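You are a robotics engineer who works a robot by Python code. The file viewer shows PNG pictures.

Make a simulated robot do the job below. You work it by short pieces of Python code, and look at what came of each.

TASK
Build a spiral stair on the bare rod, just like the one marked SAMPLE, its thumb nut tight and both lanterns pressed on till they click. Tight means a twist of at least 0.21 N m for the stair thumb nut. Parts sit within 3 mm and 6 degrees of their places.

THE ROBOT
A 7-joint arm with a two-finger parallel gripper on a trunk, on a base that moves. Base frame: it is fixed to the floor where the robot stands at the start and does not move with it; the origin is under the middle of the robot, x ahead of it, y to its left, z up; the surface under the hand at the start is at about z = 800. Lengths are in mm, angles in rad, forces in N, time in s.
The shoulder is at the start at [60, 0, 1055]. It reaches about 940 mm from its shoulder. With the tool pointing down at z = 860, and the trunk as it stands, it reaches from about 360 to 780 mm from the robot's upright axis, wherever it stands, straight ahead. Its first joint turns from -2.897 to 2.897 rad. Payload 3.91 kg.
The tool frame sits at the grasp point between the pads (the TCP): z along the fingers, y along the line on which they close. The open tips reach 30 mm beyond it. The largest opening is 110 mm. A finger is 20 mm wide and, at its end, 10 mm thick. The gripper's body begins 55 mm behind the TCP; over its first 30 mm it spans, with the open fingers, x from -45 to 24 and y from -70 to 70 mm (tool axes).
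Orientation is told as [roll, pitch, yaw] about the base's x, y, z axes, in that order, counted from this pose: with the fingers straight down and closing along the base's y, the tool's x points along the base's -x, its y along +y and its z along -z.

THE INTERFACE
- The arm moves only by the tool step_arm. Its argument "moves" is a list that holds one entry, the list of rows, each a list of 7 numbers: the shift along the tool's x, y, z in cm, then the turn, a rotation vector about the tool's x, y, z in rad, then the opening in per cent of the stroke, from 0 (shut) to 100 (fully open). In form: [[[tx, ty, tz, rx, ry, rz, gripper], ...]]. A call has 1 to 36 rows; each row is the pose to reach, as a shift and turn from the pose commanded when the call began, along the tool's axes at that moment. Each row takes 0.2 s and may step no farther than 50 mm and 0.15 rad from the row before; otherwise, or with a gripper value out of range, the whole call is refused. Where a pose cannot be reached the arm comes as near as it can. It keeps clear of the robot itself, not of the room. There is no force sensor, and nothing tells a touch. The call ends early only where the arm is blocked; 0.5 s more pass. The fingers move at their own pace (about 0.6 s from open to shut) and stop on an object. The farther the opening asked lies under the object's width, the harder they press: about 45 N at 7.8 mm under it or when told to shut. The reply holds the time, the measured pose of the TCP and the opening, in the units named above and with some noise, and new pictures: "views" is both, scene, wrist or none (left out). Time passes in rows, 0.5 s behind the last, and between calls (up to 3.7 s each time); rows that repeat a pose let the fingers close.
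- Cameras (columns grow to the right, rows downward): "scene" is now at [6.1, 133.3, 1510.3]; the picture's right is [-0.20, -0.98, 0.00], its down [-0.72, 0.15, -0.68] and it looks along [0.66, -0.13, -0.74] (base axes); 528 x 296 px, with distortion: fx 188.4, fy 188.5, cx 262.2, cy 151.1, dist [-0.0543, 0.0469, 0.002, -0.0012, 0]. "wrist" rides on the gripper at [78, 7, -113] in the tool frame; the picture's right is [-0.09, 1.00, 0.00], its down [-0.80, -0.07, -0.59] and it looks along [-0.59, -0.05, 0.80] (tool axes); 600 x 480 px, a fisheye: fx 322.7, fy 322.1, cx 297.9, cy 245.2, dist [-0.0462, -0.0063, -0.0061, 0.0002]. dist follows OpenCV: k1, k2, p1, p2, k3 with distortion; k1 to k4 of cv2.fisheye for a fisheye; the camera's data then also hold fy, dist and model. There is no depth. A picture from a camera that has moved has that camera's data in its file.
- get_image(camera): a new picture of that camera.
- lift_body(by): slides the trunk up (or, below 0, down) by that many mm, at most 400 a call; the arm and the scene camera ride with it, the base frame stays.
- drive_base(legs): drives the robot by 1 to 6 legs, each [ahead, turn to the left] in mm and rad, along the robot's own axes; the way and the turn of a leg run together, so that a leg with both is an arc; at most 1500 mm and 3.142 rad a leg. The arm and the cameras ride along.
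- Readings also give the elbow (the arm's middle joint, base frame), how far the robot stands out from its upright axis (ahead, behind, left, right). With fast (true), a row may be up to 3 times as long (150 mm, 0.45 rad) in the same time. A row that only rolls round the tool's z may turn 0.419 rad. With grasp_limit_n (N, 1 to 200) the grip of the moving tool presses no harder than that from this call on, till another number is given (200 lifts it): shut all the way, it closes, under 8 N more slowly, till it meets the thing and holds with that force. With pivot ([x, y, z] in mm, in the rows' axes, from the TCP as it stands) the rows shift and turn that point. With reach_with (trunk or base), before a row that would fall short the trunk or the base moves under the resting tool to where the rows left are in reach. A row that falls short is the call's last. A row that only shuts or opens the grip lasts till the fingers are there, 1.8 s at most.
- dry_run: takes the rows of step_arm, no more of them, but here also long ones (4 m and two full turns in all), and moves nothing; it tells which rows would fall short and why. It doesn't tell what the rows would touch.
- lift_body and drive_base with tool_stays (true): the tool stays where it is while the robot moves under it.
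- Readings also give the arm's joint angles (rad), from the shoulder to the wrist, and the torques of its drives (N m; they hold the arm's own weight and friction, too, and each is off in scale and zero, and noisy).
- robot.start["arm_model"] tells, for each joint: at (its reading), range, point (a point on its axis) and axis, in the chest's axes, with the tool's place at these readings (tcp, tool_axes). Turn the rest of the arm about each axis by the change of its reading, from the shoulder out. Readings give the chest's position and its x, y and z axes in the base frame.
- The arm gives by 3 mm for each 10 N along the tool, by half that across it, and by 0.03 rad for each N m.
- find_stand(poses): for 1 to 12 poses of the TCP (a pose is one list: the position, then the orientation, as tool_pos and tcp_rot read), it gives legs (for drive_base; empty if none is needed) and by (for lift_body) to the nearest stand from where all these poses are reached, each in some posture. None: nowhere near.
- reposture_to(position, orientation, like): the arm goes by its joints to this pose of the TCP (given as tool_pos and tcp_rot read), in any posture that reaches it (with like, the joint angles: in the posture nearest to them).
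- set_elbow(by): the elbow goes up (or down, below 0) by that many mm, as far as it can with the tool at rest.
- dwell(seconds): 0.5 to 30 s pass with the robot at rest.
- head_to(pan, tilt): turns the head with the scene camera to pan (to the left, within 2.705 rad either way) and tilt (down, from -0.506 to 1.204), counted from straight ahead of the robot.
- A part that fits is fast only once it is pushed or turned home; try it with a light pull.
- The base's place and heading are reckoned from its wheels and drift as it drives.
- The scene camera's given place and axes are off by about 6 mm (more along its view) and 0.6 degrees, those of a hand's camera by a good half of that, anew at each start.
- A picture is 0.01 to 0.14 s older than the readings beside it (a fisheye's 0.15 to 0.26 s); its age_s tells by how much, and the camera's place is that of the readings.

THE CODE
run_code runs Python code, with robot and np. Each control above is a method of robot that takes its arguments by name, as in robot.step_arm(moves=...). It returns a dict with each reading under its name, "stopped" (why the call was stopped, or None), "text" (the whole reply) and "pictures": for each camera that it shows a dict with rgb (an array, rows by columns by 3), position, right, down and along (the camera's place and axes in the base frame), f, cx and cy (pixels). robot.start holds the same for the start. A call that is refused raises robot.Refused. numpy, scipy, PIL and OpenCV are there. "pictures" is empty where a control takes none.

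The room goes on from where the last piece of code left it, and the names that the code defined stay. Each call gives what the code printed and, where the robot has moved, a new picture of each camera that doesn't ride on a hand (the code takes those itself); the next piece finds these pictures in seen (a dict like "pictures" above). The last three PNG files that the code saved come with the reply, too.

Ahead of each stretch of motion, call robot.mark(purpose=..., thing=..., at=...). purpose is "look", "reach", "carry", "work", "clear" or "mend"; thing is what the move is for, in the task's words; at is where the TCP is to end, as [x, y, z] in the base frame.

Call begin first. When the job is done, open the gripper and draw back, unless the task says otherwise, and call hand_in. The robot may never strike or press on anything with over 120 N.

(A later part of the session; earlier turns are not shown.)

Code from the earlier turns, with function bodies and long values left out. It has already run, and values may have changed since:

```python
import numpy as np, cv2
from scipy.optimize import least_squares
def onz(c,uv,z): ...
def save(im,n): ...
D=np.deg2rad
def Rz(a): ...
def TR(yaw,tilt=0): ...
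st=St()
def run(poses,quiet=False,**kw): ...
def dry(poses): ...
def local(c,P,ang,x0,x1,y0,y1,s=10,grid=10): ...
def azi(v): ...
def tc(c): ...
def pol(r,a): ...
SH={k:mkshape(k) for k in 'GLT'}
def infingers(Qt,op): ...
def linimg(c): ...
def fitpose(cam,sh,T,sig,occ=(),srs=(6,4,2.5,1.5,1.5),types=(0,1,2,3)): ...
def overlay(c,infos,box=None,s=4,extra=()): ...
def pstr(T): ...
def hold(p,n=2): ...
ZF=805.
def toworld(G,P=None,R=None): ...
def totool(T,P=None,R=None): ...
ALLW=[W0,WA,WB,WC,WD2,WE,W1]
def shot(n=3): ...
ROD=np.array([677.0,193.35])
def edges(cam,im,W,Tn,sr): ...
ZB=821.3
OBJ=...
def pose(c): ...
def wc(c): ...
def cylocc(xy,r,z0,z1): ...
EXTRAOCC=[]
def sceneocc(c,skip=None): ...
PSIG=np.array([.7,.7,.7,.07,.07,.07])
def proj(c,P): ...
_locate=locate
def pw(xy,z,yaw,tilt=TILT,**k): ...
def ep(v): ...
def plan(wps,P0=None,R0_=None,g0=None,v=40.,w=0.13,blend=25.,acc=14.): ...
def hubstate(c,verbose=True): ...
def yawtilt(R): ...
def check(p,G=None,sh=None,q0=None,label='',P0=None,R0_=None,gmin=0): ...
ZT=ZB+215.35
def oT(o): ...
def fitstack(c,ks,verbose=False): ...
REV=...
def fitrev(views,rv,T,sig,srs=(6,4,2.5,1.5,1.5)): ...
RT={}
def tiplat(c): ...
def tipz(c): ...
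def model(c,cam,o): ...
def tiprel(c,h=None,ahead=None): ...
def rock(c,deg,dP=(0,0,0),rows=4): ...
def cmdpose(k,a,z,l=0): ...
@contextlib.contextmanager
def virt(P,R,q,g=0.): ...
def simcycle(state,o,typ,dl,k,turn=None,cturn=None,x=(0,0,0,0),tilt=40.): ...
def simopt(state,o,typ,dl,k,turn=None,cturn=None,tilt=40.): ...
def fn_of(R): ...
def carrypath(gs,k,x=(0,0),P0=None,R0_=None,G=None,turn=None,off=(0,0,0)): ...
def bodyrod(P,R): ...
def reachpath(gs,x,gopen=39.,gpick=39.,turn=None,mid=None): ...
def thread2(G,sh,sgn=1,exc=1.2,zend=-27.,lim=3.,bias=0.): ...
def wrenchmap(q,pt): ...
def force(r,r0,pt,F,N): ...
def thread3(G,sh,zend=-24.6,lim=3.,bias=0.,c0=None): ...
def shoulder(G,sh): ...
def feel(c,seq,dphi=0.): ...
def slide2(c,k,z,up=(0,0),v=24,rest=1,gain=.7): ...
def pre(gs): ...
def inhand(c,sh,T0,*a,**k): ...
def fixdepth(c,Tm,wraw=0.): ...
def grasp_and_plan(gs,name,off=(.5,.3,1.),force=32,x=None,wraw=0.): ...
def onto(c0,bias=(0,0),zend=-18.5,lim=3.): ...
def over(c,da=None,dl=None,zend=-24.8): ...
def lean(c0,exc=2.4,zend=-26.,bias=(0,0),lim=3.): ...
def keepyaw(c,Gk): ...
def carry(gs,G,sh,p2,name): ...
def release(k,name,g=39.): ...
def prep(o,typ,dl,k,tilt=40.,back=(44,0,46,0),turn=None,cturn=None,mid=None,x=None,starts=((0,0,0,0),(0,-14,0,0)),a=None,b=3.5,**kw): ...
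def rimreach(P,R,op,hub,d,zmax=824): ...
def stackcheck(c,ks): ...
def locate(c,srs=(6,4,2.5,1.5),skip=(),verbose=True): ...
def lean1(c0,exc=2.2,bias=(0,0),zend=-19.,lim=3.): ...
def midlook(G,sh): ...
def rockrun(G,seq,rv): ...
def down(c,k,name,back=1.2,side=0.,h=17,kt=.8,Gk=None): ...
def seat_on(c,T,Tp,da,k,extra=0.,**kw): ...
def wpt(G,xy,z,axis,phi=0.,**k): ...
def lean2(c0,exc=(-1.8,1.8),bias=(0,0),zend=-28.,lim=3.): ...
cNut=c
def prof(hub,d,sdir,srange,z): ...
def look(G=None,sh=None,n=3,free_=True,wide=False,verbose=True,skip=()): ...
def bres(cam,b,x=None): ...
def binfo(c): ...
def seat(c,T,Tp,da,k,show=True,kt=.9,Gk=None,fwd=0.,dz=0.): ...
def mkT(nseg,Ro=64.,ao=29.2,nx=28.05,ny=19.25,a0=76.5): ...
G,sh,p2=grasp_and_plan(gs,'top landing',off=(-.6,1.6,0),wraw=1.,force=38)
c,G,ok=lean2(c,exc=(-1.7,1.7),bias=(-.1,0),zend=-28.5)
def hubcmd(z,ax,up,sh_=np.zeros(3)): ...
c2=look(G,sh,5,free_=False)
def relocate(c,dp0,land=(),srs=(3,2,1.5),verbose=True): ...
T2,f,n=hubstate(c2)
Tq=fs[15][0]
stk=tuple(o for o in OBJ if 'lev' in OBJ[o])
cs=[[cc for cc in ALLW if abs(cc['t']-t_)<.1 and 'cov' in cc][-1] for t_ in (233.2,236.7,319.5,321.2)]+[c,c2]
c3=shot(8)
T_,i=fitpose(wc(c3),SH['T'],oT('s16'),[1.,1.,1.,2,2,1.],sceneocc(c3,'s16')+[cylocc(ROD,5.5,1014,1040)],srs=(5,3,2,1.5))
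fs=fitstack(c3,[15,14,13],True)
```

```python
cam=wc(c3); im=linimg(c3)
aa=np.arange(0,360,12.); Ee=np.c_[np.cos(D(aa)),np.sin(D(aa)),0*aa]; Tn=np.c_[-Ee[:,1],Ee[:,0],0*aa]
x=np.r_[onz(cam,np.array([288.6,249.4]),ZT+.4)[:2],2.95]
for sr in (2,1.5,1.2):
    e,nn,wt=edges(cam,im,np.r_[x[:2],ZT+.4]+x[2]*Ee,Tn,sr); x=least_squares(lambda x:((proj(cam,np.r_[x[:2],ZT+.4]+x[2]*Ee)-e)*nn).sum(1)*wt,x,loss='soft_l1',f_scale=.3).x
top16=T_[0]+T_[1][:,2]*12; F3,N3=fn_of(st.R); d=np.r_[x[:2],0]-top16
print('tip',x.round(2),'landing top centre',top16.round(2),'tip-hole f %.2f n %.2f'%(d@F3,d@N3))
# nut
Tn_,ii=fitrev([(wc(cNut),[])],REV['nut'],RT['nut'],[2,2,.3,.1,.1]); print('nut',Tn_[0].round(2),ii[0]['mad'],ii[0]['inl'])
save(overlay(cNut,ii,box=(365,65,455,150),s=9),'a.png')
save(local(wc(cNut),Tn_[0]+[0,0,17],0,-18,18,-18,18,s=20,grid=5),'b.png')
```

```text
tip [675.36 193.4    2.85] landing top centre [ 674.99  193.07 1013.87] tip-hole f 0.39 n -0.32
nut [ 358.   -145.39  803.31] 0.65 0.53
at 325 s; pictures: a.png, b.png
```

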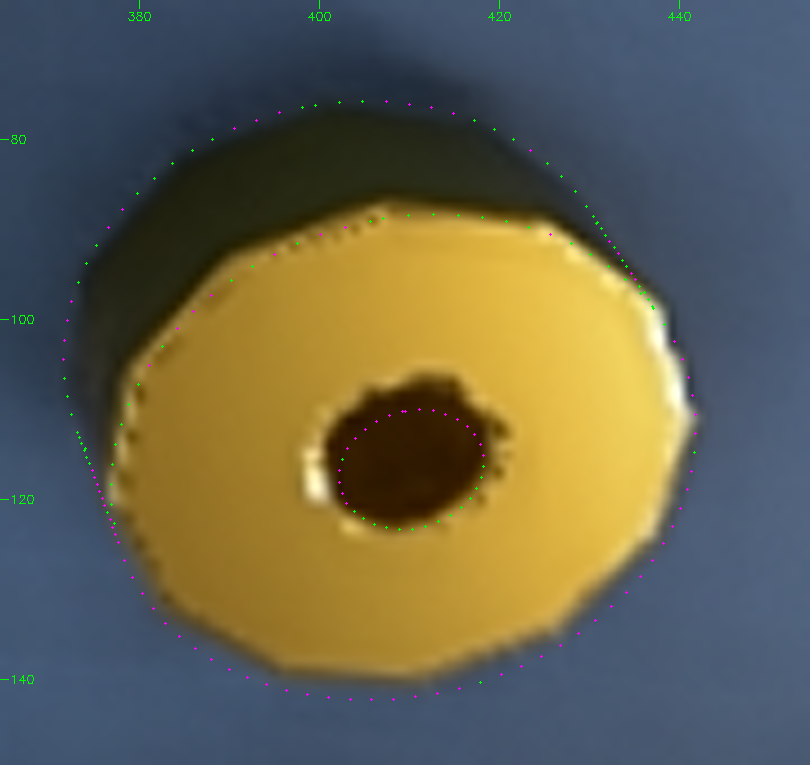

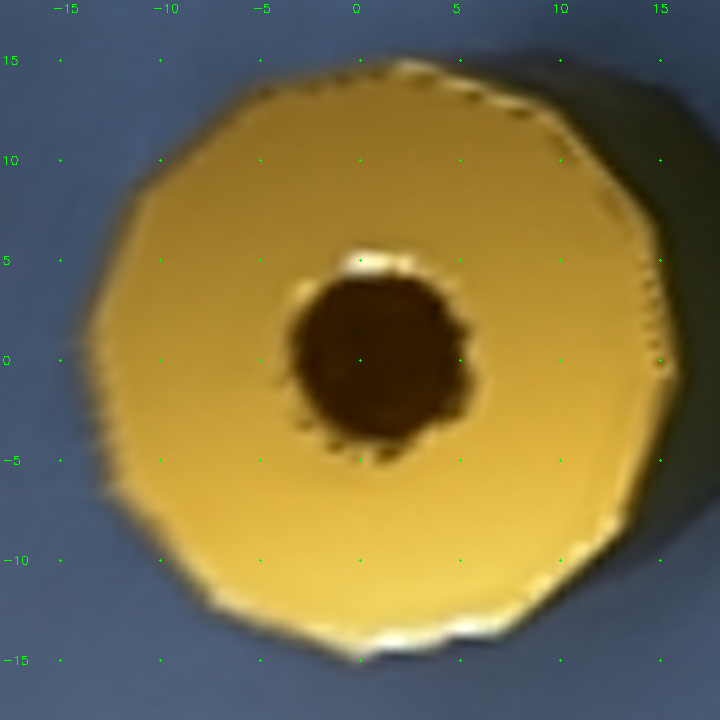

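```python
NUT=dict(R=15.,top=15.5,bot=5.5,rc=7.5,rh=4.3)
def innut(Q,nt,m=0.):
    r=np.hypot(Q[...,0],Q[...,1]); a=np.arctan2(Q[...,1],Q[...,0]); ap=r*np.cos((a%(np.pi/6))-np.pi/12)
    return ((ap<nt['R']*np.cos(np.pi/12)-m)&(Q[...,2]<nt['top']-m)&(Q[...,2]>nt['bot']+m)|(r<nt['rc']-m)&(Q[...,2]>m)&(Q[...,2]<nt['top']-m))&(r>nt['rh']+m)
def nutpts(nt):
    X=[];Tn=[];ty=[]
    for k in range(12):
        a,b=pol(nt['R'],30*k),pol(nt['R'],30*k+30); t=(b-a)/np.linalg.norm(b-a)
        for f in (.2,.4,.6,.8):
            for j,z in enumerate((nt['top'],nt['bot'])): X.append([*(a+f*(b-a)),z]); Tn.append([*t,0]); ty.append(j)
    for a in np.arange(0,360,15):
        e=pol(1,a); X.append([*(nt['rh']*e),nt['top']]); Tn.append([-e[1],e[0],0]); ty.append(2)
        X.append([*(nt['rc']*e),0]); Tn.append([-e[1],e[0],0]); ty.append(3)
    return np.array(X),np.array(Tn),np.array(ty)
def nutvis(cam,nt,T,occ):
    X,Tn,ty=nutpts(nt); P,R=T; o=R.T@(cam['position']-P); d=o-X; L=np.linalg.norm(d,axis=1); d/=L[:,None]
    ts=np.r_[np.arange(.4,30,.4),np.arange(30,200,1.)]; Q=X[:,None]+d[:,None]*ts[None,:,None]; v=~innut(Q,nt,.03).any(1); W=Q@R.T+P
    for f in occ: v&=~(f(W)&(ts[None]<L[:,None]-5)).any(1)
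    uv=proj(cam,X@R.T+P); v&=(uv[:,0]>4)&(uv[:,0]<595)&(uv[:,1]>4)&(uv[:,1]<298-(uv[:,0]-150)*.055)
    nrm=np.c_[Tn[:,1],-Tn[:,0],0*ty]; face=(nrm*d).sum(1)
    gap=np.linalg.norm(proj(cam,(X+[0,0,nt['top']-nt['bot']]*np.where(ty==1,1,-1)[:,None])@R.T+P)-uv,axis=1)*np.abs(face)/np.maximum(np.hypot(d[:,0],d[:,1]),1e-3)
    v&=~((ty==1)&(face<.05))&~((ty<2)&(face>0)&(gap<3))
    return v
vs=[cNut]+[[cc for cc in ALLW if abs(cc['t']-t_)<.1 and 'cov' in cc][0] for t_ in (227.4,209.8,164.7)]+[[cc for cc in ALLW if abs(cc['t']-242.9)<.1 and 'cov' in cc][-1]]
x=np.array([358.2,-145.5,-3.,15.,15.5,5.5,4.3,7.5]); mk=lambda x:(dict(R=x[3],top=x[4],bot=x[5],rh=x[6],rc=x[7]),(np.r_[x[:2],ZF],Rz(D(x[2]))))
for sr in (3,2.5,2,1.5):
    nt,Tq=mk(x); X,Tn,ty=nutpts(nt); B=[]
    for v in vs:
        cam=wc(v); m=nutvis(cam,nt,Tq,sceneocc(v,None)[:1]); B.append((cam,m,*edges(cam,linimg(v),X[m]@Tq[1].T+Tq[0],Tn[m]@Tq[1].T,sr)))
    def f_(x):
        nt,Tq=mk(x); X,_,_=nutpts(nt); return np.concatenate([((proj(cam,X[m]@Tq[1].T+Tq[0])-e)*nn).sum(1)*wt for cam,m,e,nn,wt in B]+[[(x[7]-7.5)/2]])
    s_=least_squares(f_,x,loss='soft_l1',f_scale=.3); x=s_.x
print(x.round(2),np.median(np.abs(s_.fun)).round(2)); NUT,Tnut=mk(x); X,_,_=nutpts(NUT)
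ims=[]
for v,(cam,m,e,nn,wt) in zip(vs,B):
    uv=proj(cam,X[m]@Tnut[1].T+Tnut[0]); u0=proj(cam,Tnut[0]+[0,0,9]).round().astype(int); hw=42 if v is cNut else 28
    ims.append(cv2.resize(np.array(overlay(v,[dict(uv=uv,ok=np.abs(((uv-e)*nn).sum(1))<.7)],box=(u0[0]-hw,u0[1]-hw,u0[0]+hw,u0[1]+hw),s=6 if v is cNut else 9)),(480,480)))
save(np.vstack([np.hstack(ims[:3]),np.hstack(ims[3:]+[ims[0]*0])]),'a.png')
```

```text
[ 358.45 -145.4    -4.01   14.98   15.24    5.34    4.34    7.58] 0.22
at 325 s; pictures: a.png
```

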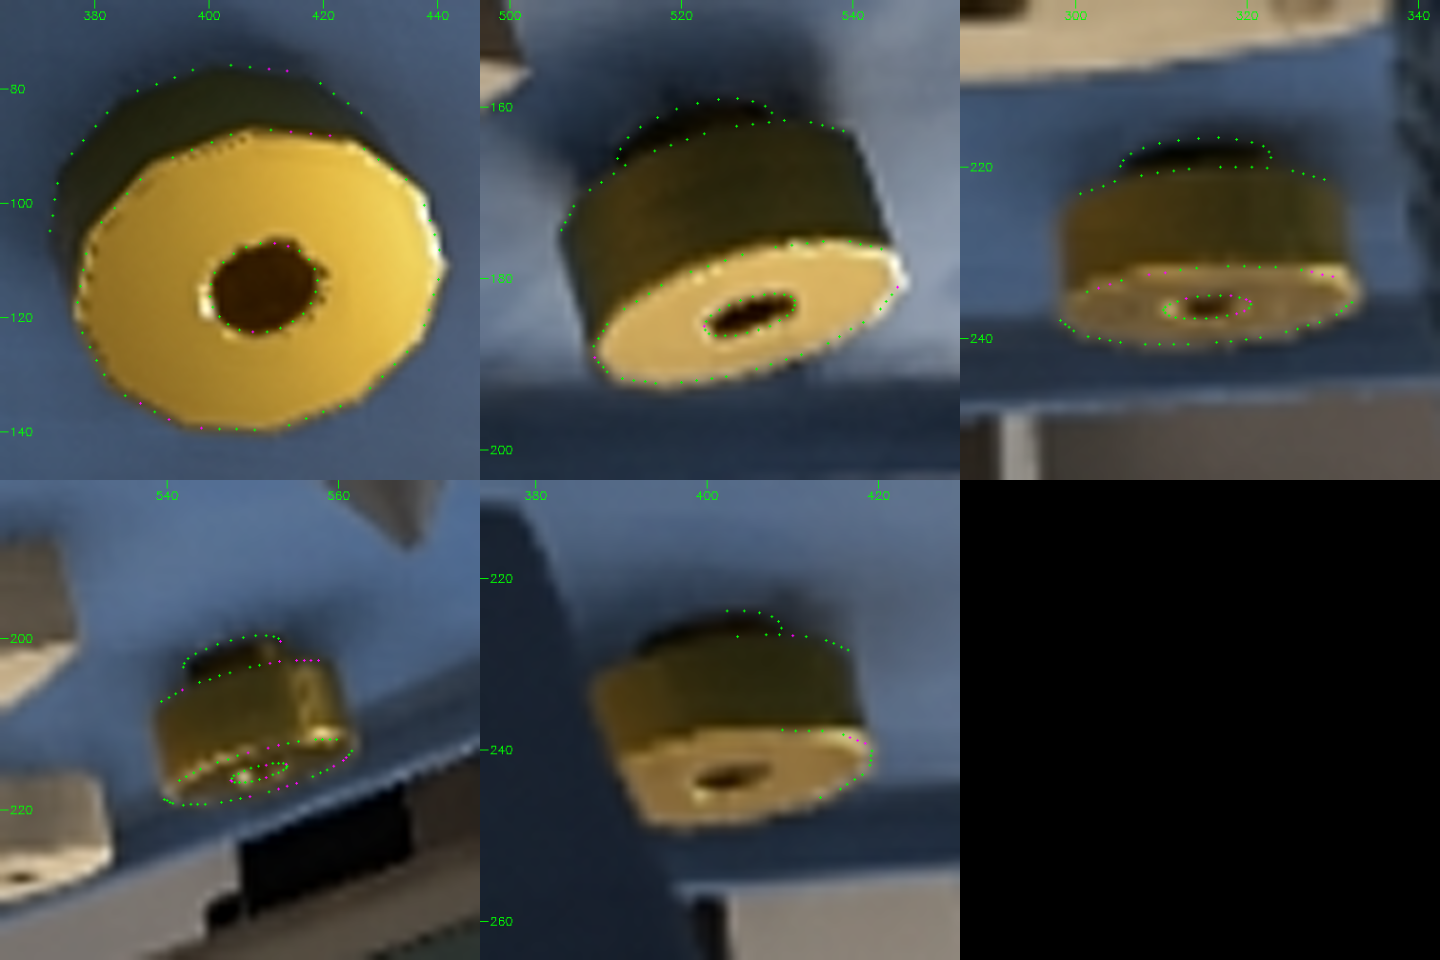

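```python
OBJ['s16']['x']=np.r_[T_[0]+np.r_[ROD-[675.36,193.4],0]+[-.1,-.05,0],260.86]; OBJ['s16']['up']=np.rad2deg(T_[1][:2,2])
OBJ['s15']['x']=np.array([675.8,193.8,989.9,225.7]); OBJ['s15']['up']=np.array([-1.8,.8])
def fitnut(cam,T0,sig,occ=(),srs=(5,3,2,1.5)):
    P0,R0_=T0; X,Tn,ty=nutpts(NUT); im=linimg(cam); x=np.zeros(6); sig=np.array(sig,float); TT=lambda x:(P0+R0_@x[:3],R0_@ep(D(x[3:])))
    for sr in srs:
        P,R=TT(x); m=nutvis(cam,NUT,(P,R),occ); e,nn,wt=edges(cam,im,X[m]@R.T+P,Tn[m]@R.T,sr); k=max(.8,sr/2.5)
        def f(x):
            P,R=TT(x); r=((proj(cam,X[m]@R.T+P)-e)*nn).sum(1)*wt/.5; return np.r_[np.sign(r)*k*np.sqrt(np.log1p((r/k)**2)),x/sig]
        s=least_squares(f,x); x=s.x
    P,R=TT(x); uv=proj(cam,X[m]@R.T+P); res=((uv-e)*nn).sum(1); ok=wt>.3
    return (P,R),dict(x=x,sd=np.sqrt(np.diag(np.linalg.inv(s.jac.T@s.jac))),uv=uv,ok=ok&(np.abs(res)<.7),n=int(ok.sum()),mad=round(float(np.median(np.abs(res[ok]))),2),inl=round(float((np.abs(res[ok])<.7).mean()),2))
y0,t0=yawtilt(st.R); cor=st.P+st.R@[10,0,30]
for yp,yr in ((131,175),(161,200),(131,190)):
    Pn=Tnut[0]+[0,0,34.3]; Rn=TR(yp,0)
    w=[pw(cor[:2]-pol(22,y0),ZT+22,y0,t0,b=24,v=30,g=62),dict(P=[545,40,1010],R=TR(.5*(y0+yp),8),b=110,g=45),dict(P=Pn+[0,0,60],R=Rn,b=36,g=38),dict(P=Pn+[0,0,19],v=16)]
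    p1=[(st.P,st.R,62.)]+plan(w,g0=62.); q1=check(p1,label='reach %d'%yp)
    Pr=np.r_[ROD,ZT+34.3]; w=[dict(P=Pn+[0,0,50],b=35),dict(P=[500,0,1020],R=TR(.5*(yp+yr),0),b=90),dict(P=Pr+[-50,-55,26],R=TR(yr-4,0),b=50),dict(P=Pr+[0,0,18],R=TR(yr,0),b=10),dict(P=Pr+[0,0,5],v=9)]
    p2=plan(w,P0=Pn,R0_=Rn,g0=0.); check(p2,q0=q1,label='carry %d'%yr,P0=Pn,R0_=Rn,gmin=29)
```

```text
reach 131 20 rows; end q [ 1.3   0.69  0.98  2.41 -1.12  0.63 -1.69] max step 0.14 ik err 0.4 limit margin 0.16 (j4) {}
     fing-stack 3 2 5 20 26 11 8 31 64 . . . . . . . . . . .
     fing-tray . . . . . . . . . . . . 97 81 66 53 41 27 11 5
carry 175 19 rows; end q [ 0.13  1.01  1.16  0.95 -0.89  1.61 -2.35] max step 0.16 ik err 0.5 limit margin 0.16 (j4) {}
     fing-rod . . . . . . . . . . . . 92 61 34 24 23 18 14
     fing-tray -11 -3 18 44 66 87 . . . . . . . . . . . . .
reach 161 21 rows; end q [ 1.4   0.81  1.12  2.41 -1.23  0.76 -2.13] max step 0.12 ik err 0.4 limit margin 0.16 (j4) {}
     fing-stack 3 2 5 20 29 15 7 13 41 73 . . . . . . . . . . .
     fing-tray . . . . . . . . . . . . . 95 80 65 52 40 27 11 5
carry 200 19 rows; end q [ 0.15  1.04  1.23  0.95 -0.95  1.63 -2.76] max step 0.16 ik err 0.5 limit margin 0.16 (j4) {}
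     fing-rod . . . . . . . . . . . . 97 67 40 25 24 18 14
     fing-tray -11 -3 18 44 66 87 . . . . . . . . . . . . .
reach 131 20 rows; end q [ 1.3   0.69  0.98  2.41 -1.12  0.63 -1.69] max step 0.14 ik err 0.4 limit margin 0.16 (j4) {}
     fing-stack 3 2 5 20 26 11 8 31 64 . . . . . . . . . . .
     fing-tray . . . . . . . . . . . . 97 81 66 53 41 27 11 5
carry 190 19 rows; end q [ 0.14  1.03  1.2   0.95 -0.93  1.62 -2.6 ] max step 0.16 ik err 0.5 limit margin 0.16 (j4) {}
     fing-rod . . . . . . . . . . . . 94 64 37 24 23 18 14
     fing-tray -11 -3 18 44 66 87 . . . . . . . . . . . . .
at 325 s; pictures: none, as the robot has not moved
```

```python
Rn=TR(161,0); off_=np.array([-3.3,0,-.5])
w=[pw(cor[:2]-pol(24,y0),ZT+24,y0,t0,b=24,v=30,g=62),dict(P=[600,105,1075],R=TR(102,13),b=60,g=50),dict(P=Pn-off_*.7+[0,0,62],R=Rn,b=40,g=38),dict(P=Pn-off_*.7+[0,0,20],v=16)]
p1=[(st.P,st.R,62.)]+plan(w,g0=62.); q1=check(p1,label='reach'); dry(p1)
assert min(st.chk['fing-stack'][4:])>=18
robot.mark(purpose='reach',thing='thumb nut',at=Pn.tolist()); run(p1[1:])
c=shot(5); c['free']=True; c['dp']=np.r_[-3.,0,-.5,0,0,0]
Tq,i=fitnut(wc(c),Tnut,[3,3,2,.2,.2,3],sceneocc(c,None)[:1],srs=(7,5,3,2,1.5)); print(pstr(Tq),i['mad'],i['inl'],i['sd'].round(2),'nut in tool',totool(Tq,*pose(c))[0].round(2))
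save(overlay(c,[i],box=(0,0,600,320),s=2),'a.png'); save(overlay(c,[i],box=(240,110,350,220),s=7),'b.png')
```

```text
reach 21 rows; end q [ 1.4   0.81  1.13  2.4  -1.23  0.77 -2.13] max step 0.12 ik err 0.4 limit margin 0.16 (j4) {}
     fing-stack 3 2 5 20 33 31 27 28 46 75 . . . . . . . . . . .
     fing-tray . . . . . . . . . . . . . . 86 69 55 42 28 13 6
every row is in reach
t 329.7 pos [ 361.4 -146.9  858. ] err [ 0.6 -1.5 -0.9] rot err [-0.   -0.18  0.  ] open 41.7 stopped None
   q [1.414, 0.826, 1.147, 2.407, -1.243, 0.785, -2.121] tau [-0.26, -9.01, 7.61, -2.49, -0.07, 0.04, -0.01] chest [-0.2, 1.1, 1054.2]
P [ 359.21 -145.18  806.4 ] axis 356.19 up [ 0.08 -0.06] 0.19 0.96 [0.21 0.11 0.42 0.19 0.19 1.28] nut in tool [ 0.94 -1.1  51.66]
at 330 s; pictures: scene, a.png, b.png
```

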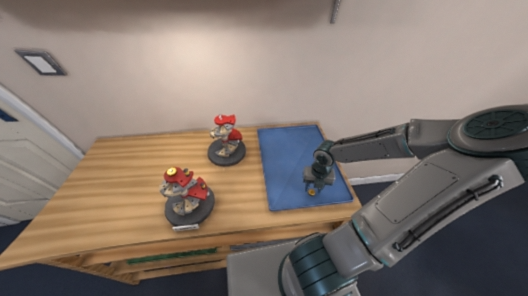

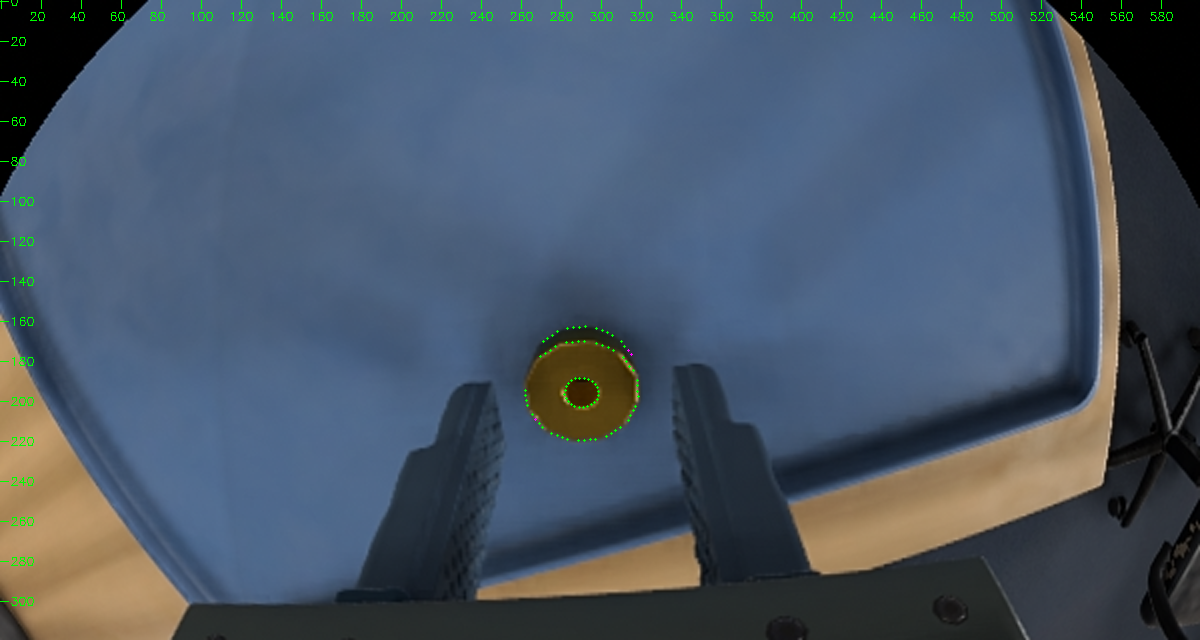

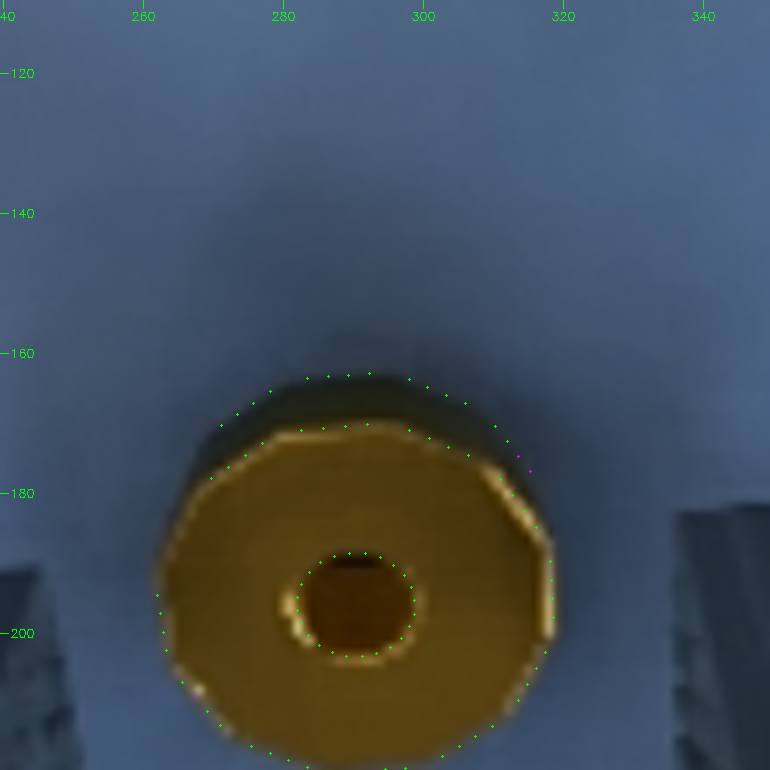

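```python
tgt=st.P+st.R@np.array([.7,-1.1,17.0])
p=hold(plan([dict(P=tgt)],v=11),1); r=run(p+[(p[-1][0],p[-1][1],0.)],grasp_limit_n=20,quiet=True); print('opening',r['opening'])
def nuthand(c,G0,sig=(1.5,1,1.5,1,1,6),rod=False):
    occ=[lambda W:infingers(W,c['open']+1.5)]
    if rod: occ.append(lambda W:(np.hypot(W[...,0]-G0[0][0],W[...,1]-G0[0][1])<5.5)&(W[...,2]>G0[0][2]-rod)&(W[...,2]<G0[0][2]-15.5))
    return fitnut(tc(c),G0,sig,occ)
c=shot(6); c['free']=True
Gn=totool(Tq,*pose(ALLW[-2])); Gn=(np.array([0,0,34.5]),Gn[1])
Gn,i=nuthand(c,Gn); print(Gn[0].round(2),'x',i['x'].round(2),i['mad'],i['inl'],i['sd'].round(2),'axis in tool',np.rad2deg(Gn[1][:2,2]).round(2))
save(overlay(c,[i],box=(230,160,350,270),s=7),'b.png')
```

```text
opening 28.4
[-0.33  0.12 35.15] x [-0.35 -0.03 -0.66  0.19  0.59  0.61] 0.19 0.98 [0.27 0.17 0.38 0.59 0.49 1.26] axis in tool [0.85 0.03]
at 332 s; pictures: scene, b.png
```

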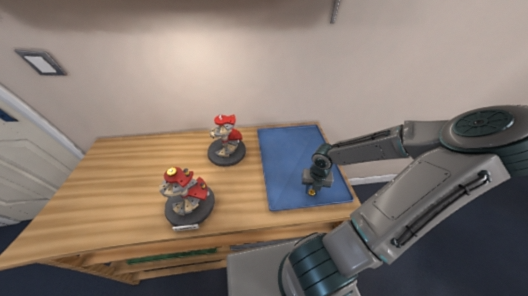

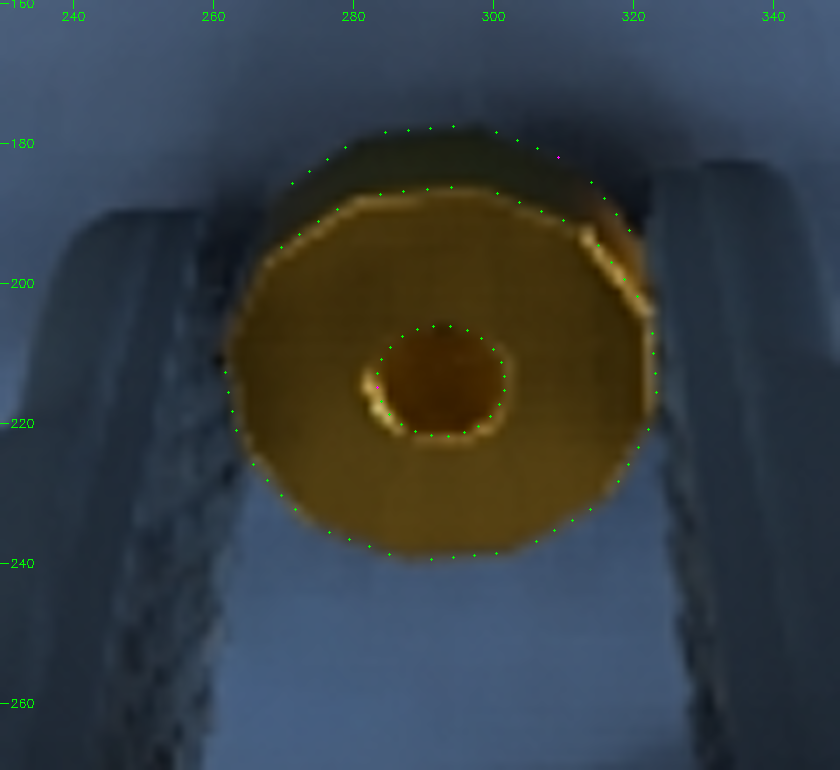

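```python
SH['N']=dict(kind='N',poly=np.array([pol(16.,30*k) for k in range(12)]),holes=[],corners=[],Rh=15)
Gn,i=nuthand(c,(np.array([-.1,.1,35.1]),totool(Tq,*pose(ALLW[-2]))[1]),sig=(1.5,1,1.5,.2,.2,6)); print(Gn[0].round(2))
def nutlook(Gn,n=6,dp0=(0,2,0),land=('s16','s6'),rod=False,free_=True,srs=(6,4,2.5,1.5),sig=(1.5,1,1.5,.2,.2,6)):
    c=shot(n); c['free']=free_; Gk,i=nuthand(c,Gn,sig=sig,rod=rod); c['held']=((Gk[0]+Gk[1]@[0,0,3.4],Gk[1]),SH['N']); c['nut']=Gk; c['hi']=i
    relocate(c,dp0,land,srs=srs); P,R=pose(c); Tw=toworld(Gk,P,R)
    print('nut in hand',Gk[0].round(2),i['inl'],'| foot-tip',(Tw[0]-np.r_[ROD,ZT]).round(2),'up',np.rad2deg(Tw[1][:2,2]).round(2),'true-cmd',(P-st.P).round(2),'tau',st.last['joint torques']); c['Tw']=Tw
    return c
Pr=np.r_[ROD,ZT+Gn[0][2]]-[-.6,1.6,0]; yr=200
w=[dict(P=st.P+[0,0,50],b=35),dict(P=[500,0,1025],R=TR(182,0),b=90),dict(P=Pr+[-50,-55,28],R=TR(yr-3,0),b=50),dict(P=Pr+[0,0,19],R=TR(yr,0),b=10),dict(P=Pr+[0,0,6],v=9)]
p2=plan(w,g0=0.); check(p2,label='carry',gmin=29); dry(p2); assert min(st.chk['fing-stack'])>15
robot.mark(purpose='carry',thing='thumb nut',at=Pr.tolist()); run(hold(p2,2))
EXTRAOCC_sv=list(EXTRAOCC); print(EXTRAOCC)
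c=nutlook(Gn,dp0=(-1,2,0)); Gn=c['nut']
save(overlay(c,[c['hi']]+binfo(c),box=(0,0,600,320),s=2),'a.png')
```

```text
[-0.12  0.15 35.01]
carry 19 rows; end q [ 0.15  1.04  1.24  0.94 -0.96  1.64 -2.77] max step 0.16 ik err 0.5 limit margin 0.16 (j4) {}
     fing-rod . . . . . . . . . . . . 98 68 41 27 25 19 14
     fing-tray -9 0 21 47 70 91 . . . . . . . . . . . . .
every row is in reach
t 336.1 pos [ 677.   192.5 1076.9] err [ 0.6  0.1 -0.8] rot err [ 0.11 -0.14 -0.03] open 28.3 stopped None
   q [0.15, 1.035, 1.227, 0.948, -0.946, 1.63, -2.768] tau [0.05, -16.28, 8.75, -4.33, 0.03, 0.09, -0.07] chest [0.0, 1.2, 1053.9]
[(-1, 101.9, <function cylocc.<locals>.<lambda> at 0x7ffa51882f20>), (107.69999999999999, 1000000000.0, <function cylocc.<locals>.<lambda> at 0x7ffa51899260>)]
Traceback (most recent call last):
  File "code51", line 60, in model
    v=free(cam,X+P,occ); v=np.convolve(np.r_[v[-2:],v,v[:2]],np.ones(5),'valid')==5
  File "code51", line 43, in free
    if v.any(): v[v]&=~f(Qq[v]).any(1)
                       ~^^^^^^^
  File "code51", line 29, in f
    if m.any(): o[m]=inprism(sh,(W[m]-T[0])@T[1],-.3)
                     ~~~~~~~^^^^^^^^^^^^^^^^^^^^^^^^^
  File "code22", line 21, in inprism
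    pg=sh['peg']; o|=(np.hypot(Q[...,0]-pg[0],Q[...,1]-pg[1])<3.8)&(Q[...,2]>=12)&(Q[...,2]<19.5)
       ~~^^^^^^^
KeyError: 'peg'
at 336 s; pictures: scene
```

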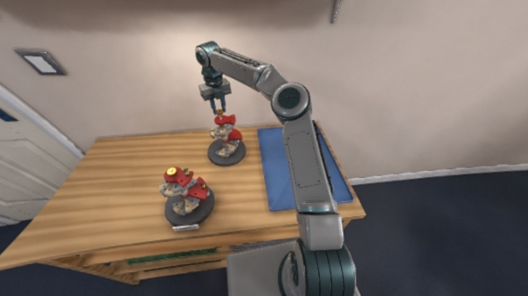

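```python
SH['N']['peg']=np.zeros(2); SH['N']['lamp']=np.zeros(2)
c=nutlook(Gn,dp0=(-1,2,0)); Gn=c['nut']
save(overlay(c,[c['hi']]+binfo(c),box=(0,0,600,320),s=2),'a.png'); save(overlay(c,[c['hi']]+binfo(c),box=(190,110,410,270),s=5),'b.png')
```

```text
t 336.1 dp [-2.19  0.55 -0.41 -0.02 -0.09 -0.18] sd [0.27 0.28 0.48] plate:77/0.18 table:86/0.09 s6:131/0.19 s16:116/0.30 BAD ['splate']
nut in hand [-0.35  0.22 35.44] 0.93 | foot-tip [-1.81 -0.9   4.67] up [ 0.06 -0.04] true-cmd [-2.32  0.95 -0.9 ] tau [0.05, -16.28, 8.75, -4.33, 0.03, 0.09, -0.07]
at 336 s; pictures: a.png, b.png
```

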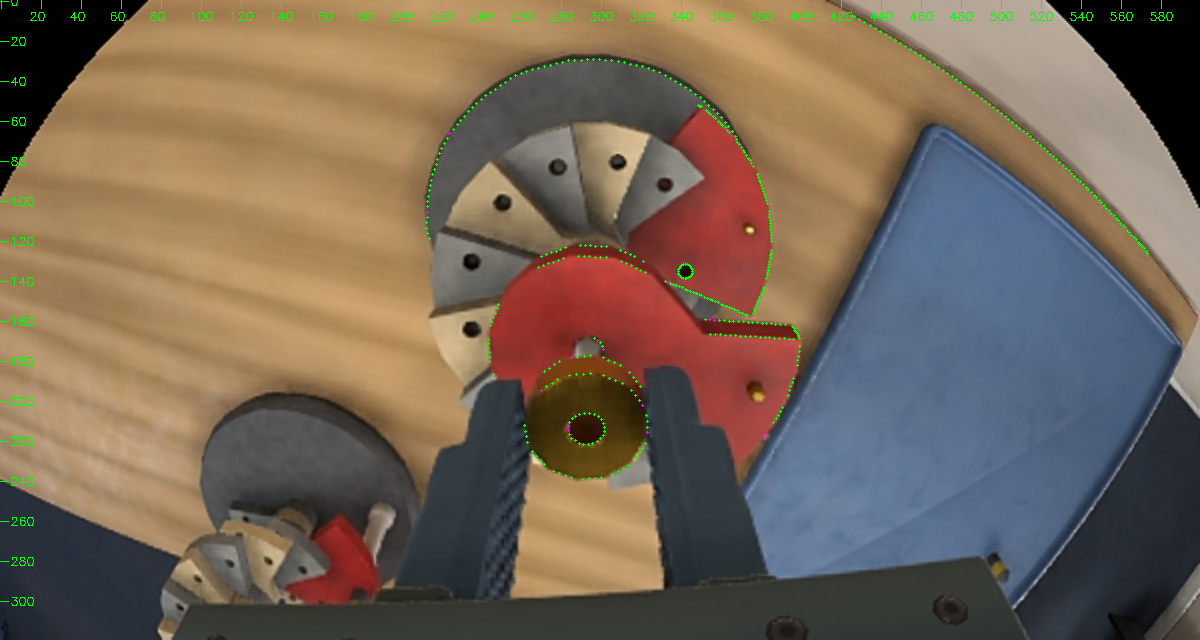

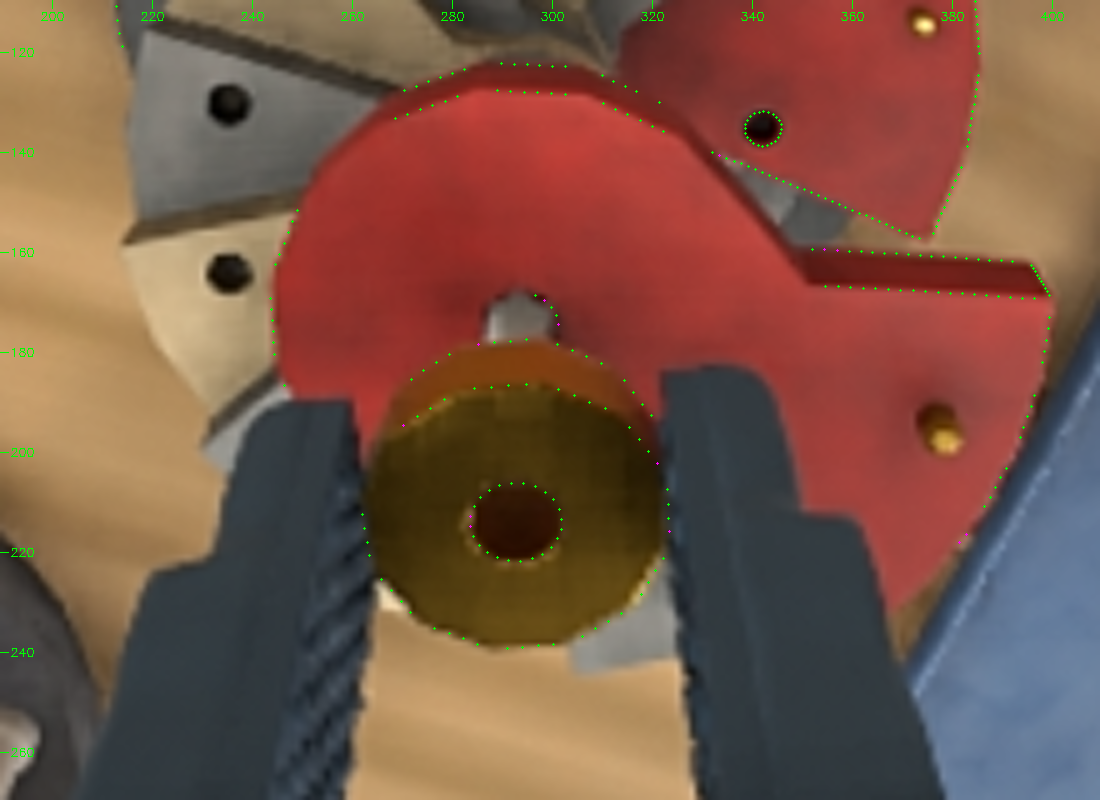

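```python
def rodcheck(c):
    cam=wc(c); o=sceneocc(c,'s16')+[cylocc(ROD,5.,1014,1040)]
    T_,i=fitpose(cam,SH['T'],oT('s16'),[1.5,1.5,1.5,.3,.3,.5],o,srs=(3,2,1.5)); print('s16 seen minus map',(T_[0]-oT('s16')[0]).round(2),i['inl'],i['sd'][:3].round(2))
    d=ROD-cam['position'][:2]; d/=np.linalg.norm(d); n=np.array([-d[1],d[0],0]); ex=[proj(cam,np.r_[ROD,z]+s*3.9*n) for z in (1015,1017,1019,1021) for s in (-1,1)]+[proj(cam,np.r_[ROD+pol(3.95,azi(-d)+a),1014.2]) for a in range(-60,61,20)]
    save(overlay(c,[c['hi']],box=(255,150,330,245),s=8,extra=ex),'b.png')
rodcheck(c)
e=np.r_[ROD-c['Tw'][0][:2],0]*.8
run(hold([(st.P+e*.6+[0,0,-.8],st.R,st.g),(st.P+e+[0,0,-2],st.R,st.g)],1),quiet=True)
c=nutlook(Gn,dp0=(-2,.6,-.4),srs=(4,3,2,1.5)); Gn=c['nut']; rodcheck(c)
```

```text
s16 seen minus map [ 0.28 -0.    0.5 ] 0.98 [0.09 0.11 0.3 ]
t 336.7 dp [-1.95 -0.38  0.03  0.01 -0.11 -0.2 ] sd [0.27 0.28 0.47] plate:77/0.24 table:86/0.09 s6:131/0.17 s16:112/0.31 BAD ['splate']
nut in hand [-0.31  0.2  35.4 ] 0.96 | foot-tip [-1.14 -0.64  3.92] up [ 0.11 -0.07] true-cmd [-3.1   0.46  0.3 ] tau [0.25, -16.0, 8.61, -4.06, -0.08, -0.02, -0.03]
s16 seen minus map [0.31 0.08 0.68] 0.96 [0.09 0.11 0.31]
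at 337 s; pictures: scene, b.png
```

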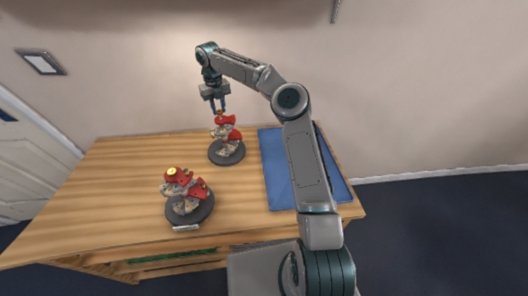

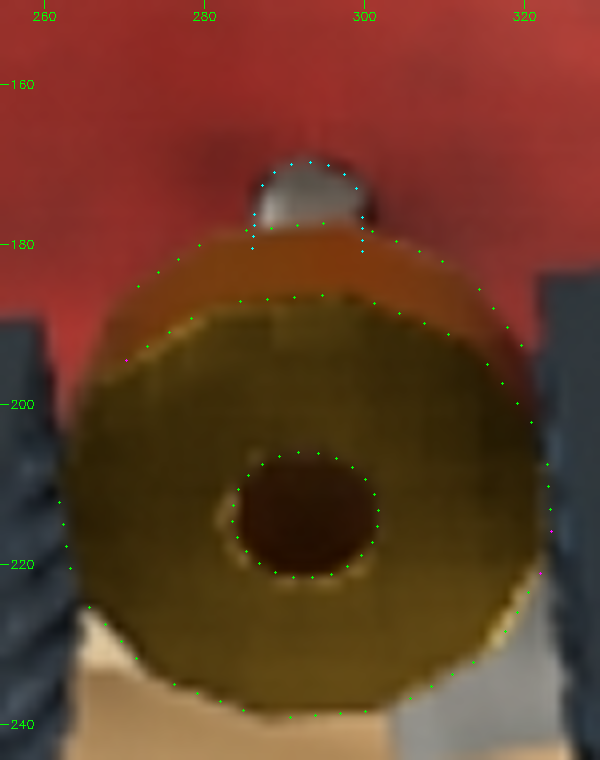

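```python
st.r0=st.last; e=np.array([1.3,.65,0])
run(hold([(st.P+e+[0,0,z],st.R,st.g) for z in (-1,-3,-5,-6.8)],1),quiet=True)
c=nutlook(Gn,dp0=(-2,0,0),srs=(4,3,2,1.5),free_=False); Gn=c['nut']; rodcheck(c)
print('force',force(st.last,st.r0,c['Tw'][0],np.array([1.,0,0]),np.array([0,1.,0]))[:2], st.last['joint angles'],st.last["joints allow a turn about the tool's z of"])
```

```text
t 337.8 dp [-1.39 -0.35  1.09 -0.03 -0.07 -0.12] sd [0.23 0.3  0.36] plate:79/0.47 splate:75/0.48 table:87/0.07 s6:132/0.15 s16:136/0.36  
nut in hand [ 0.24  0.24 34.44] 0.94 | foot-tip [ 1.21  0.16 -2.07] up [ 0.23 -0.03] true-cmd [-2.56  0.49  0.16] tau [0.32, -16.62, 8.87, -3.93, -0.02, -0.01, -0.04]
s16 seen minus map [ 0.15 -0.25 -0.14] 0.97 [0.1  0.1  0.32]
force (array([ 0.7,  0.2, -0.9]), array([ 0.08, -0.08,  0.03,  0.18, -0.01, -0.14, -0.01])) [0.147, 1.044, 1.22, 0.949, -0.949, 1.62, -2.766] [6.109, -0.175]
at 338 s; pictures: scene, b.png
```

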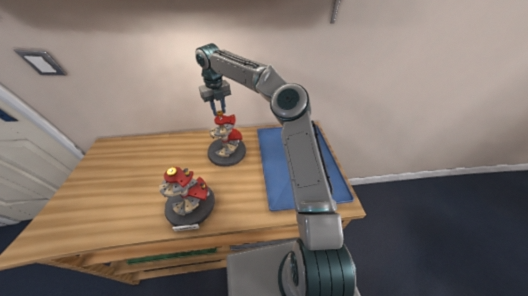

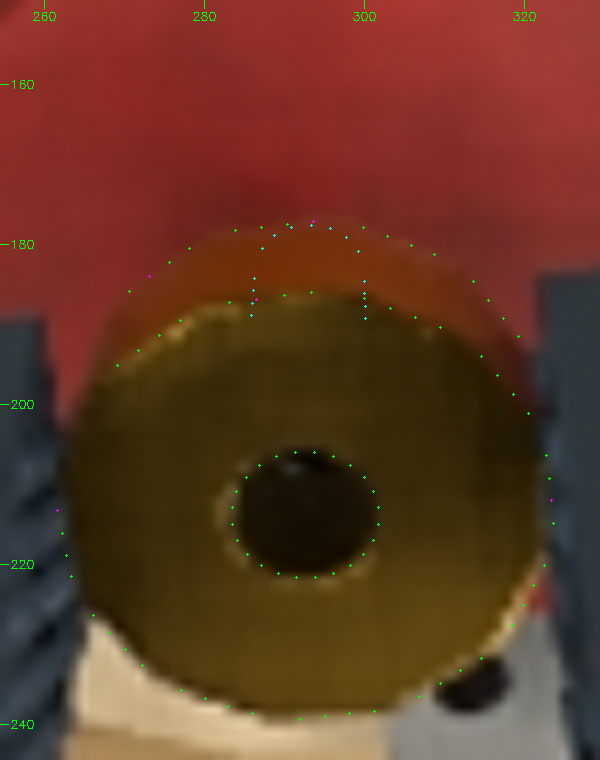

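```python
Gfix=(np.array([-.15,.18,35.1]),Gn[1]); SIGN=(.15,.15,.25,.1,.1,6)
run(hold([(st.P+[-.3,0,z],st.R,st.g) for z in (-2,-4)],1),quiet=True)
c=nutlook(Gfix,dp0=(-1.5,0,.5),srs=(4,3,2,1.5),free_=False,sig=SIGN); rodcheck(c)
print('force',force(st.last,st.r0,c['Tw'][0],np.array([1.,0,0]),np.array([0,1.,0]))[:2])
```

```text
t 338.9 dp [-1.65  0.27 -0.41 -0.03 -0.06 -0.17] sd [0.25 0.27 0.43] plate:78/0.22 table:87/0.10 s6:133/0.12 s16:142/0.23 BAD ['splate']
nut in hand [-0.21  0.18 34.98] 0.94 | foot-tip [ 0.7   0.62 -8.06] up [ 0.27 -0.02] true-cmd [-2.31  1.05 -1.29] tau [-0.2, -16.23, 8.88, -4.15, 0.0, -0.02, -0.05]
s16 seen minus map [ 0.2  -0.07  0.2 ] 0.99 [0.1  0.1  0.31]
force (array([-0. , -0.6, -0.4]), array([-0.08,  0.02, -0.04, -0.09, -0.03,  0.1 , -0.02]))
at 339 s; pictures: scene, b.png
```

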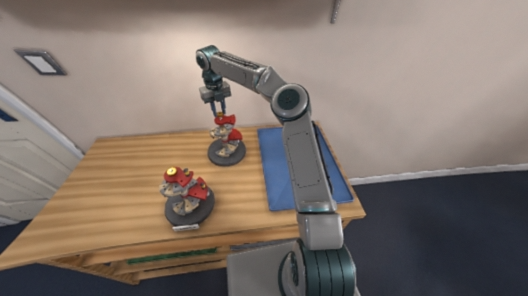

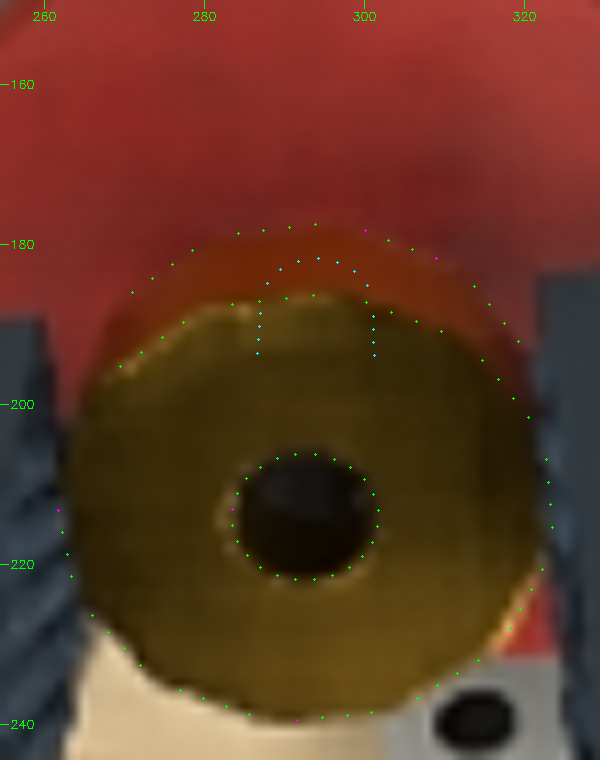

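```python
def nutstep(dv,rows=2):
    run(hold([(st.P+np.array(dv)*(k+1)/rows,st.R,st.g) for k in range(rows)],1),quiet=True)
    c=nutlook(Gfix,dp0=(-1.5,0,0),srs=(4,3,2,1.5),free_=False,sig=(.15,.15,.4,.1,.1,6))
    fo=force(st.last,st.r0,c['Tw'][0],np.array([1.,0,0]),np.array([0,1.,0])); print('force',fo[:2]); c['F']=fo[0]; return c
c=nutstep([-.3,-.3,-5.5])
if c['F'][2]<2.5: c=nutstep([0,0,-5])
rodcheck(c)
```

```text
t 340.0 dp [-1.37 -0.1  -0.47 -0.   -0.06 -0.2 ] sd [0.24 0.25 0.4 ] plate:78/0.20 table:86/0.11 s6:135/0.13 s16:150/0.25 BAD ['splate']
nut in hand [-0.18  0.19 34.76] 0.82 | foot-tip [  1.08  -0.32 -13.63] up [ 0.25 -0.04] true-cmd [-1.68  0.4  -1.57] tau [-0.45, -16.14, 9.13, -4.2, -0.04, 0.05, -0.07]
force (array([-0.1, -1. , -0.5]), array([-0.12,  0.14,  0.08, -0.16, -0.12,  0.24, -0.04]))
t 340.7 dp [-1.45 -0.03 -0.06 -0.1  -0.09 -0.14] sd [0.25 0.26 0.4 ] plate:77/0.24 table:86/0.10 s6:137/0.14 s16:154/0.34 BAD ['splate']
nut in hand [-0.18  0.14 34.67] 0.73 | foot-tip [  0.81  -0.47 -16.78] up [ 0.25 -0.13] true-cmd [-1.93  0.14  0.18] tau [0.68, -15.4, 7.56, -4.24, -0.29, 0.47, -0.1]
force (array([0.2, 1.3, 1.2]), array([-0.33, -0.08, -0.34, -0.28, -0.01,  0.26, -0.07]))
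s16 seen minus map [ 0.34 -0.06  0.56] 0.99 [0.09 0.1  0.25]
at 341 s; pictures: scene, b.png
```

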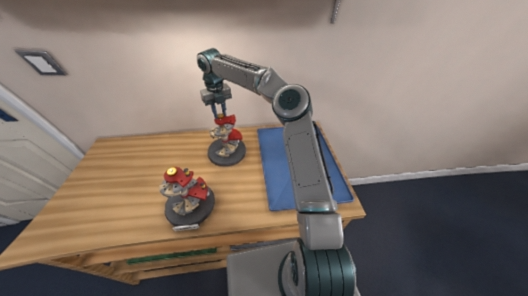

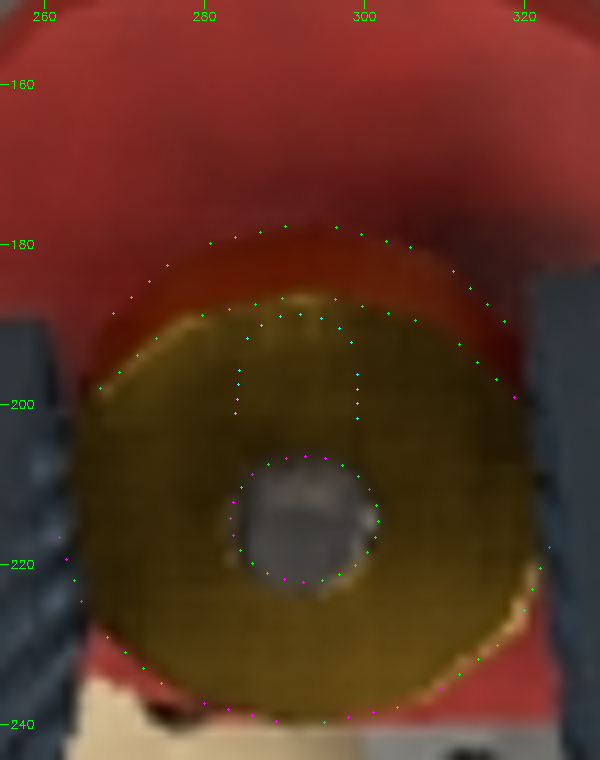

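```python
print(st.last['opening'])
cprev=c; c=nutstep([0,.2,-2.5]); print(st.last['opening'],st.last['joint angles'])
save(np.hstack([np.array(overlay(k_,[],box=(250,160,335,250),s=7)) for k_ in (cprev,c)]),'b.png')
```

```text
27.4
t 341.5 dp [-1.67  0.23 -0.4  -0.01 -0.03 -0.15] sd [0.24 0.26 0.39] plate:77/0.19 table:86/0.13 s6:135/0.17 s16:157/0.20 BAD ['splate']
nut in hand [-0.25  0.18 34.71] 0.81 | foot-tip [  0.5   -0.2  -17.64] up [ 0.19 -0.2 ] true-cmd [-2.2   0.24  1.85] tau [0.44, -13.52, 6.09, -2.9, -0.09, 0.31, -0.01]
force (array([1. , 1.3, 5.3]), array([-0.42, -0.59, -0.85,  0.01,  0.06, -0.06,  0.02]))
27.3 [0.161, 1.054, 1.213, 0.986, -0.951, 1.585, -2.756]
at 342 s; pictures: scene, b.png
```

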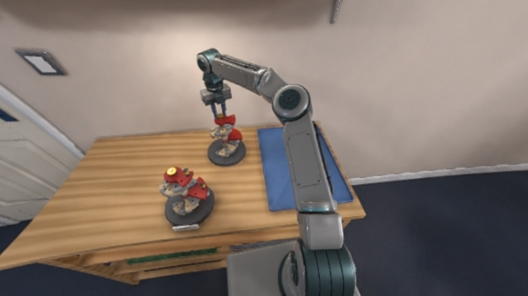

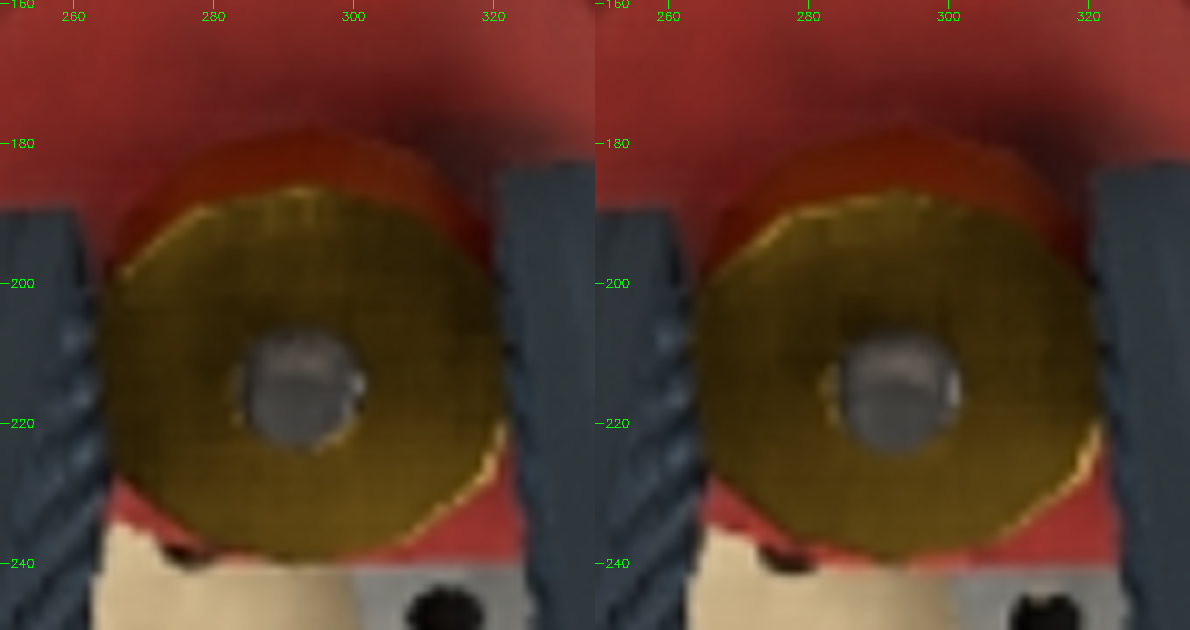

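```python
def rollrows(ang,vmax=.41,acc=.16):
    s=np.sign(ang); A=abs(ang)
    for n in range(2,60):
        v=np.minimum(vmax,acc*np.minimum(np.arange(n)+1,n-np.arange(n)))
        if v.sum()>=A: return s*np.cumsum(v*A/v.sum())
def rawrun(rows,**kw):
    """rows in the tool's axes: x,y,z in mm, roll in rad, opening"""
    assert len(rows)<=36
    r=robot.step_arm(moves=[[[x/10,y/10,z/10,0.,0.,float(a),float(g)] for x,y,z,a,g in rows]],**kw); x,y,z,a,g=rows[-1]
    st.P,st.R,st.g=st.P+st.R@[x,y,z],st.R@Rz(a),g; st.last=r; st.log.append(((st.P,st.R,g),{k:v for k,v in r.items() if k!='pictures'}))
    if r['stopped']: print(r['text']); raise RuntimeError('stopped: '+str(r['stopped']))
    return r
an=rollrows(5.6); print(len(an),np.diff(np.r_[0,an]).round(2))
print(robot.dry_run(moves=[[[0,0,0,0,0,float(a),0.] for a in an]])['text'])
robot.mark(purpose='work',thing='stair thumb nut',at=st.P.tolist())
r=rawrun([(0,0,0,a,0.) for a in an]); print(r['t'],r['joint angles'],r['joint torques'],r['opening'],r["joints allow a turn about the tool's z of"],np.round(yawtilt(st.R),1))
c=nutlook(Gfix,dp0=(-1,0,0),srs=(6,4,2.5,1.5),free_=False,sig=(.15,.15,.6,.1,.1,6)); print(force(st.last,st.r0,c['Tw'][0],np.array([1.,0,0]),np.array([0,1.,0]))[:2])
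save(overlay(c,[c['hi']]+binfo(c),box=(0,0,600,320),s=2),'a.png'); save(overlay(c,[],box=(250,160,335,250),s=7),'b.png')
```

```text
16 [0.15 0.3  0.39 0.39 0.39 0.39 0.39 0.39 0.39 0.39 0.39 0.39 0.39 0.39 0.3  0.15]
every row is in reach
345.1 [-0.164, 0.81, 0.295, 0.984, -0.211, 1.374, 2.513] [1.03, -14.88, 0.19, -6.39, -0.34, 0.04, -0.09] 27.3 [0.524, -5.934] [-120.9    0. ]
t 345.1 dp [-1.3   0.2  -0.49  0.1   0.    0.01] sd [0.27 0.26 0.43] plate:86/0.27 s6:56/0.23 s16:75/0.43 BAD ['splate', 'table']
nut in hand [-0.24  0.07 34.81] 0.68 | foot-tip [  0.43   0.07 -19.47] up [0.32 0.03] true-cmd [-2.21  0.48  0.13] tau [1.03, -14.88, 0.19, -6.39, -0.34, 0.04, -0.09]
(array([-6.5,  4.5,  1.8]), array([-3.23,  0.2 , -5.39, -1.25,  1.33,  1.07, -0.04]))
at 345 s; pictures: scene, a.png, b.png
```

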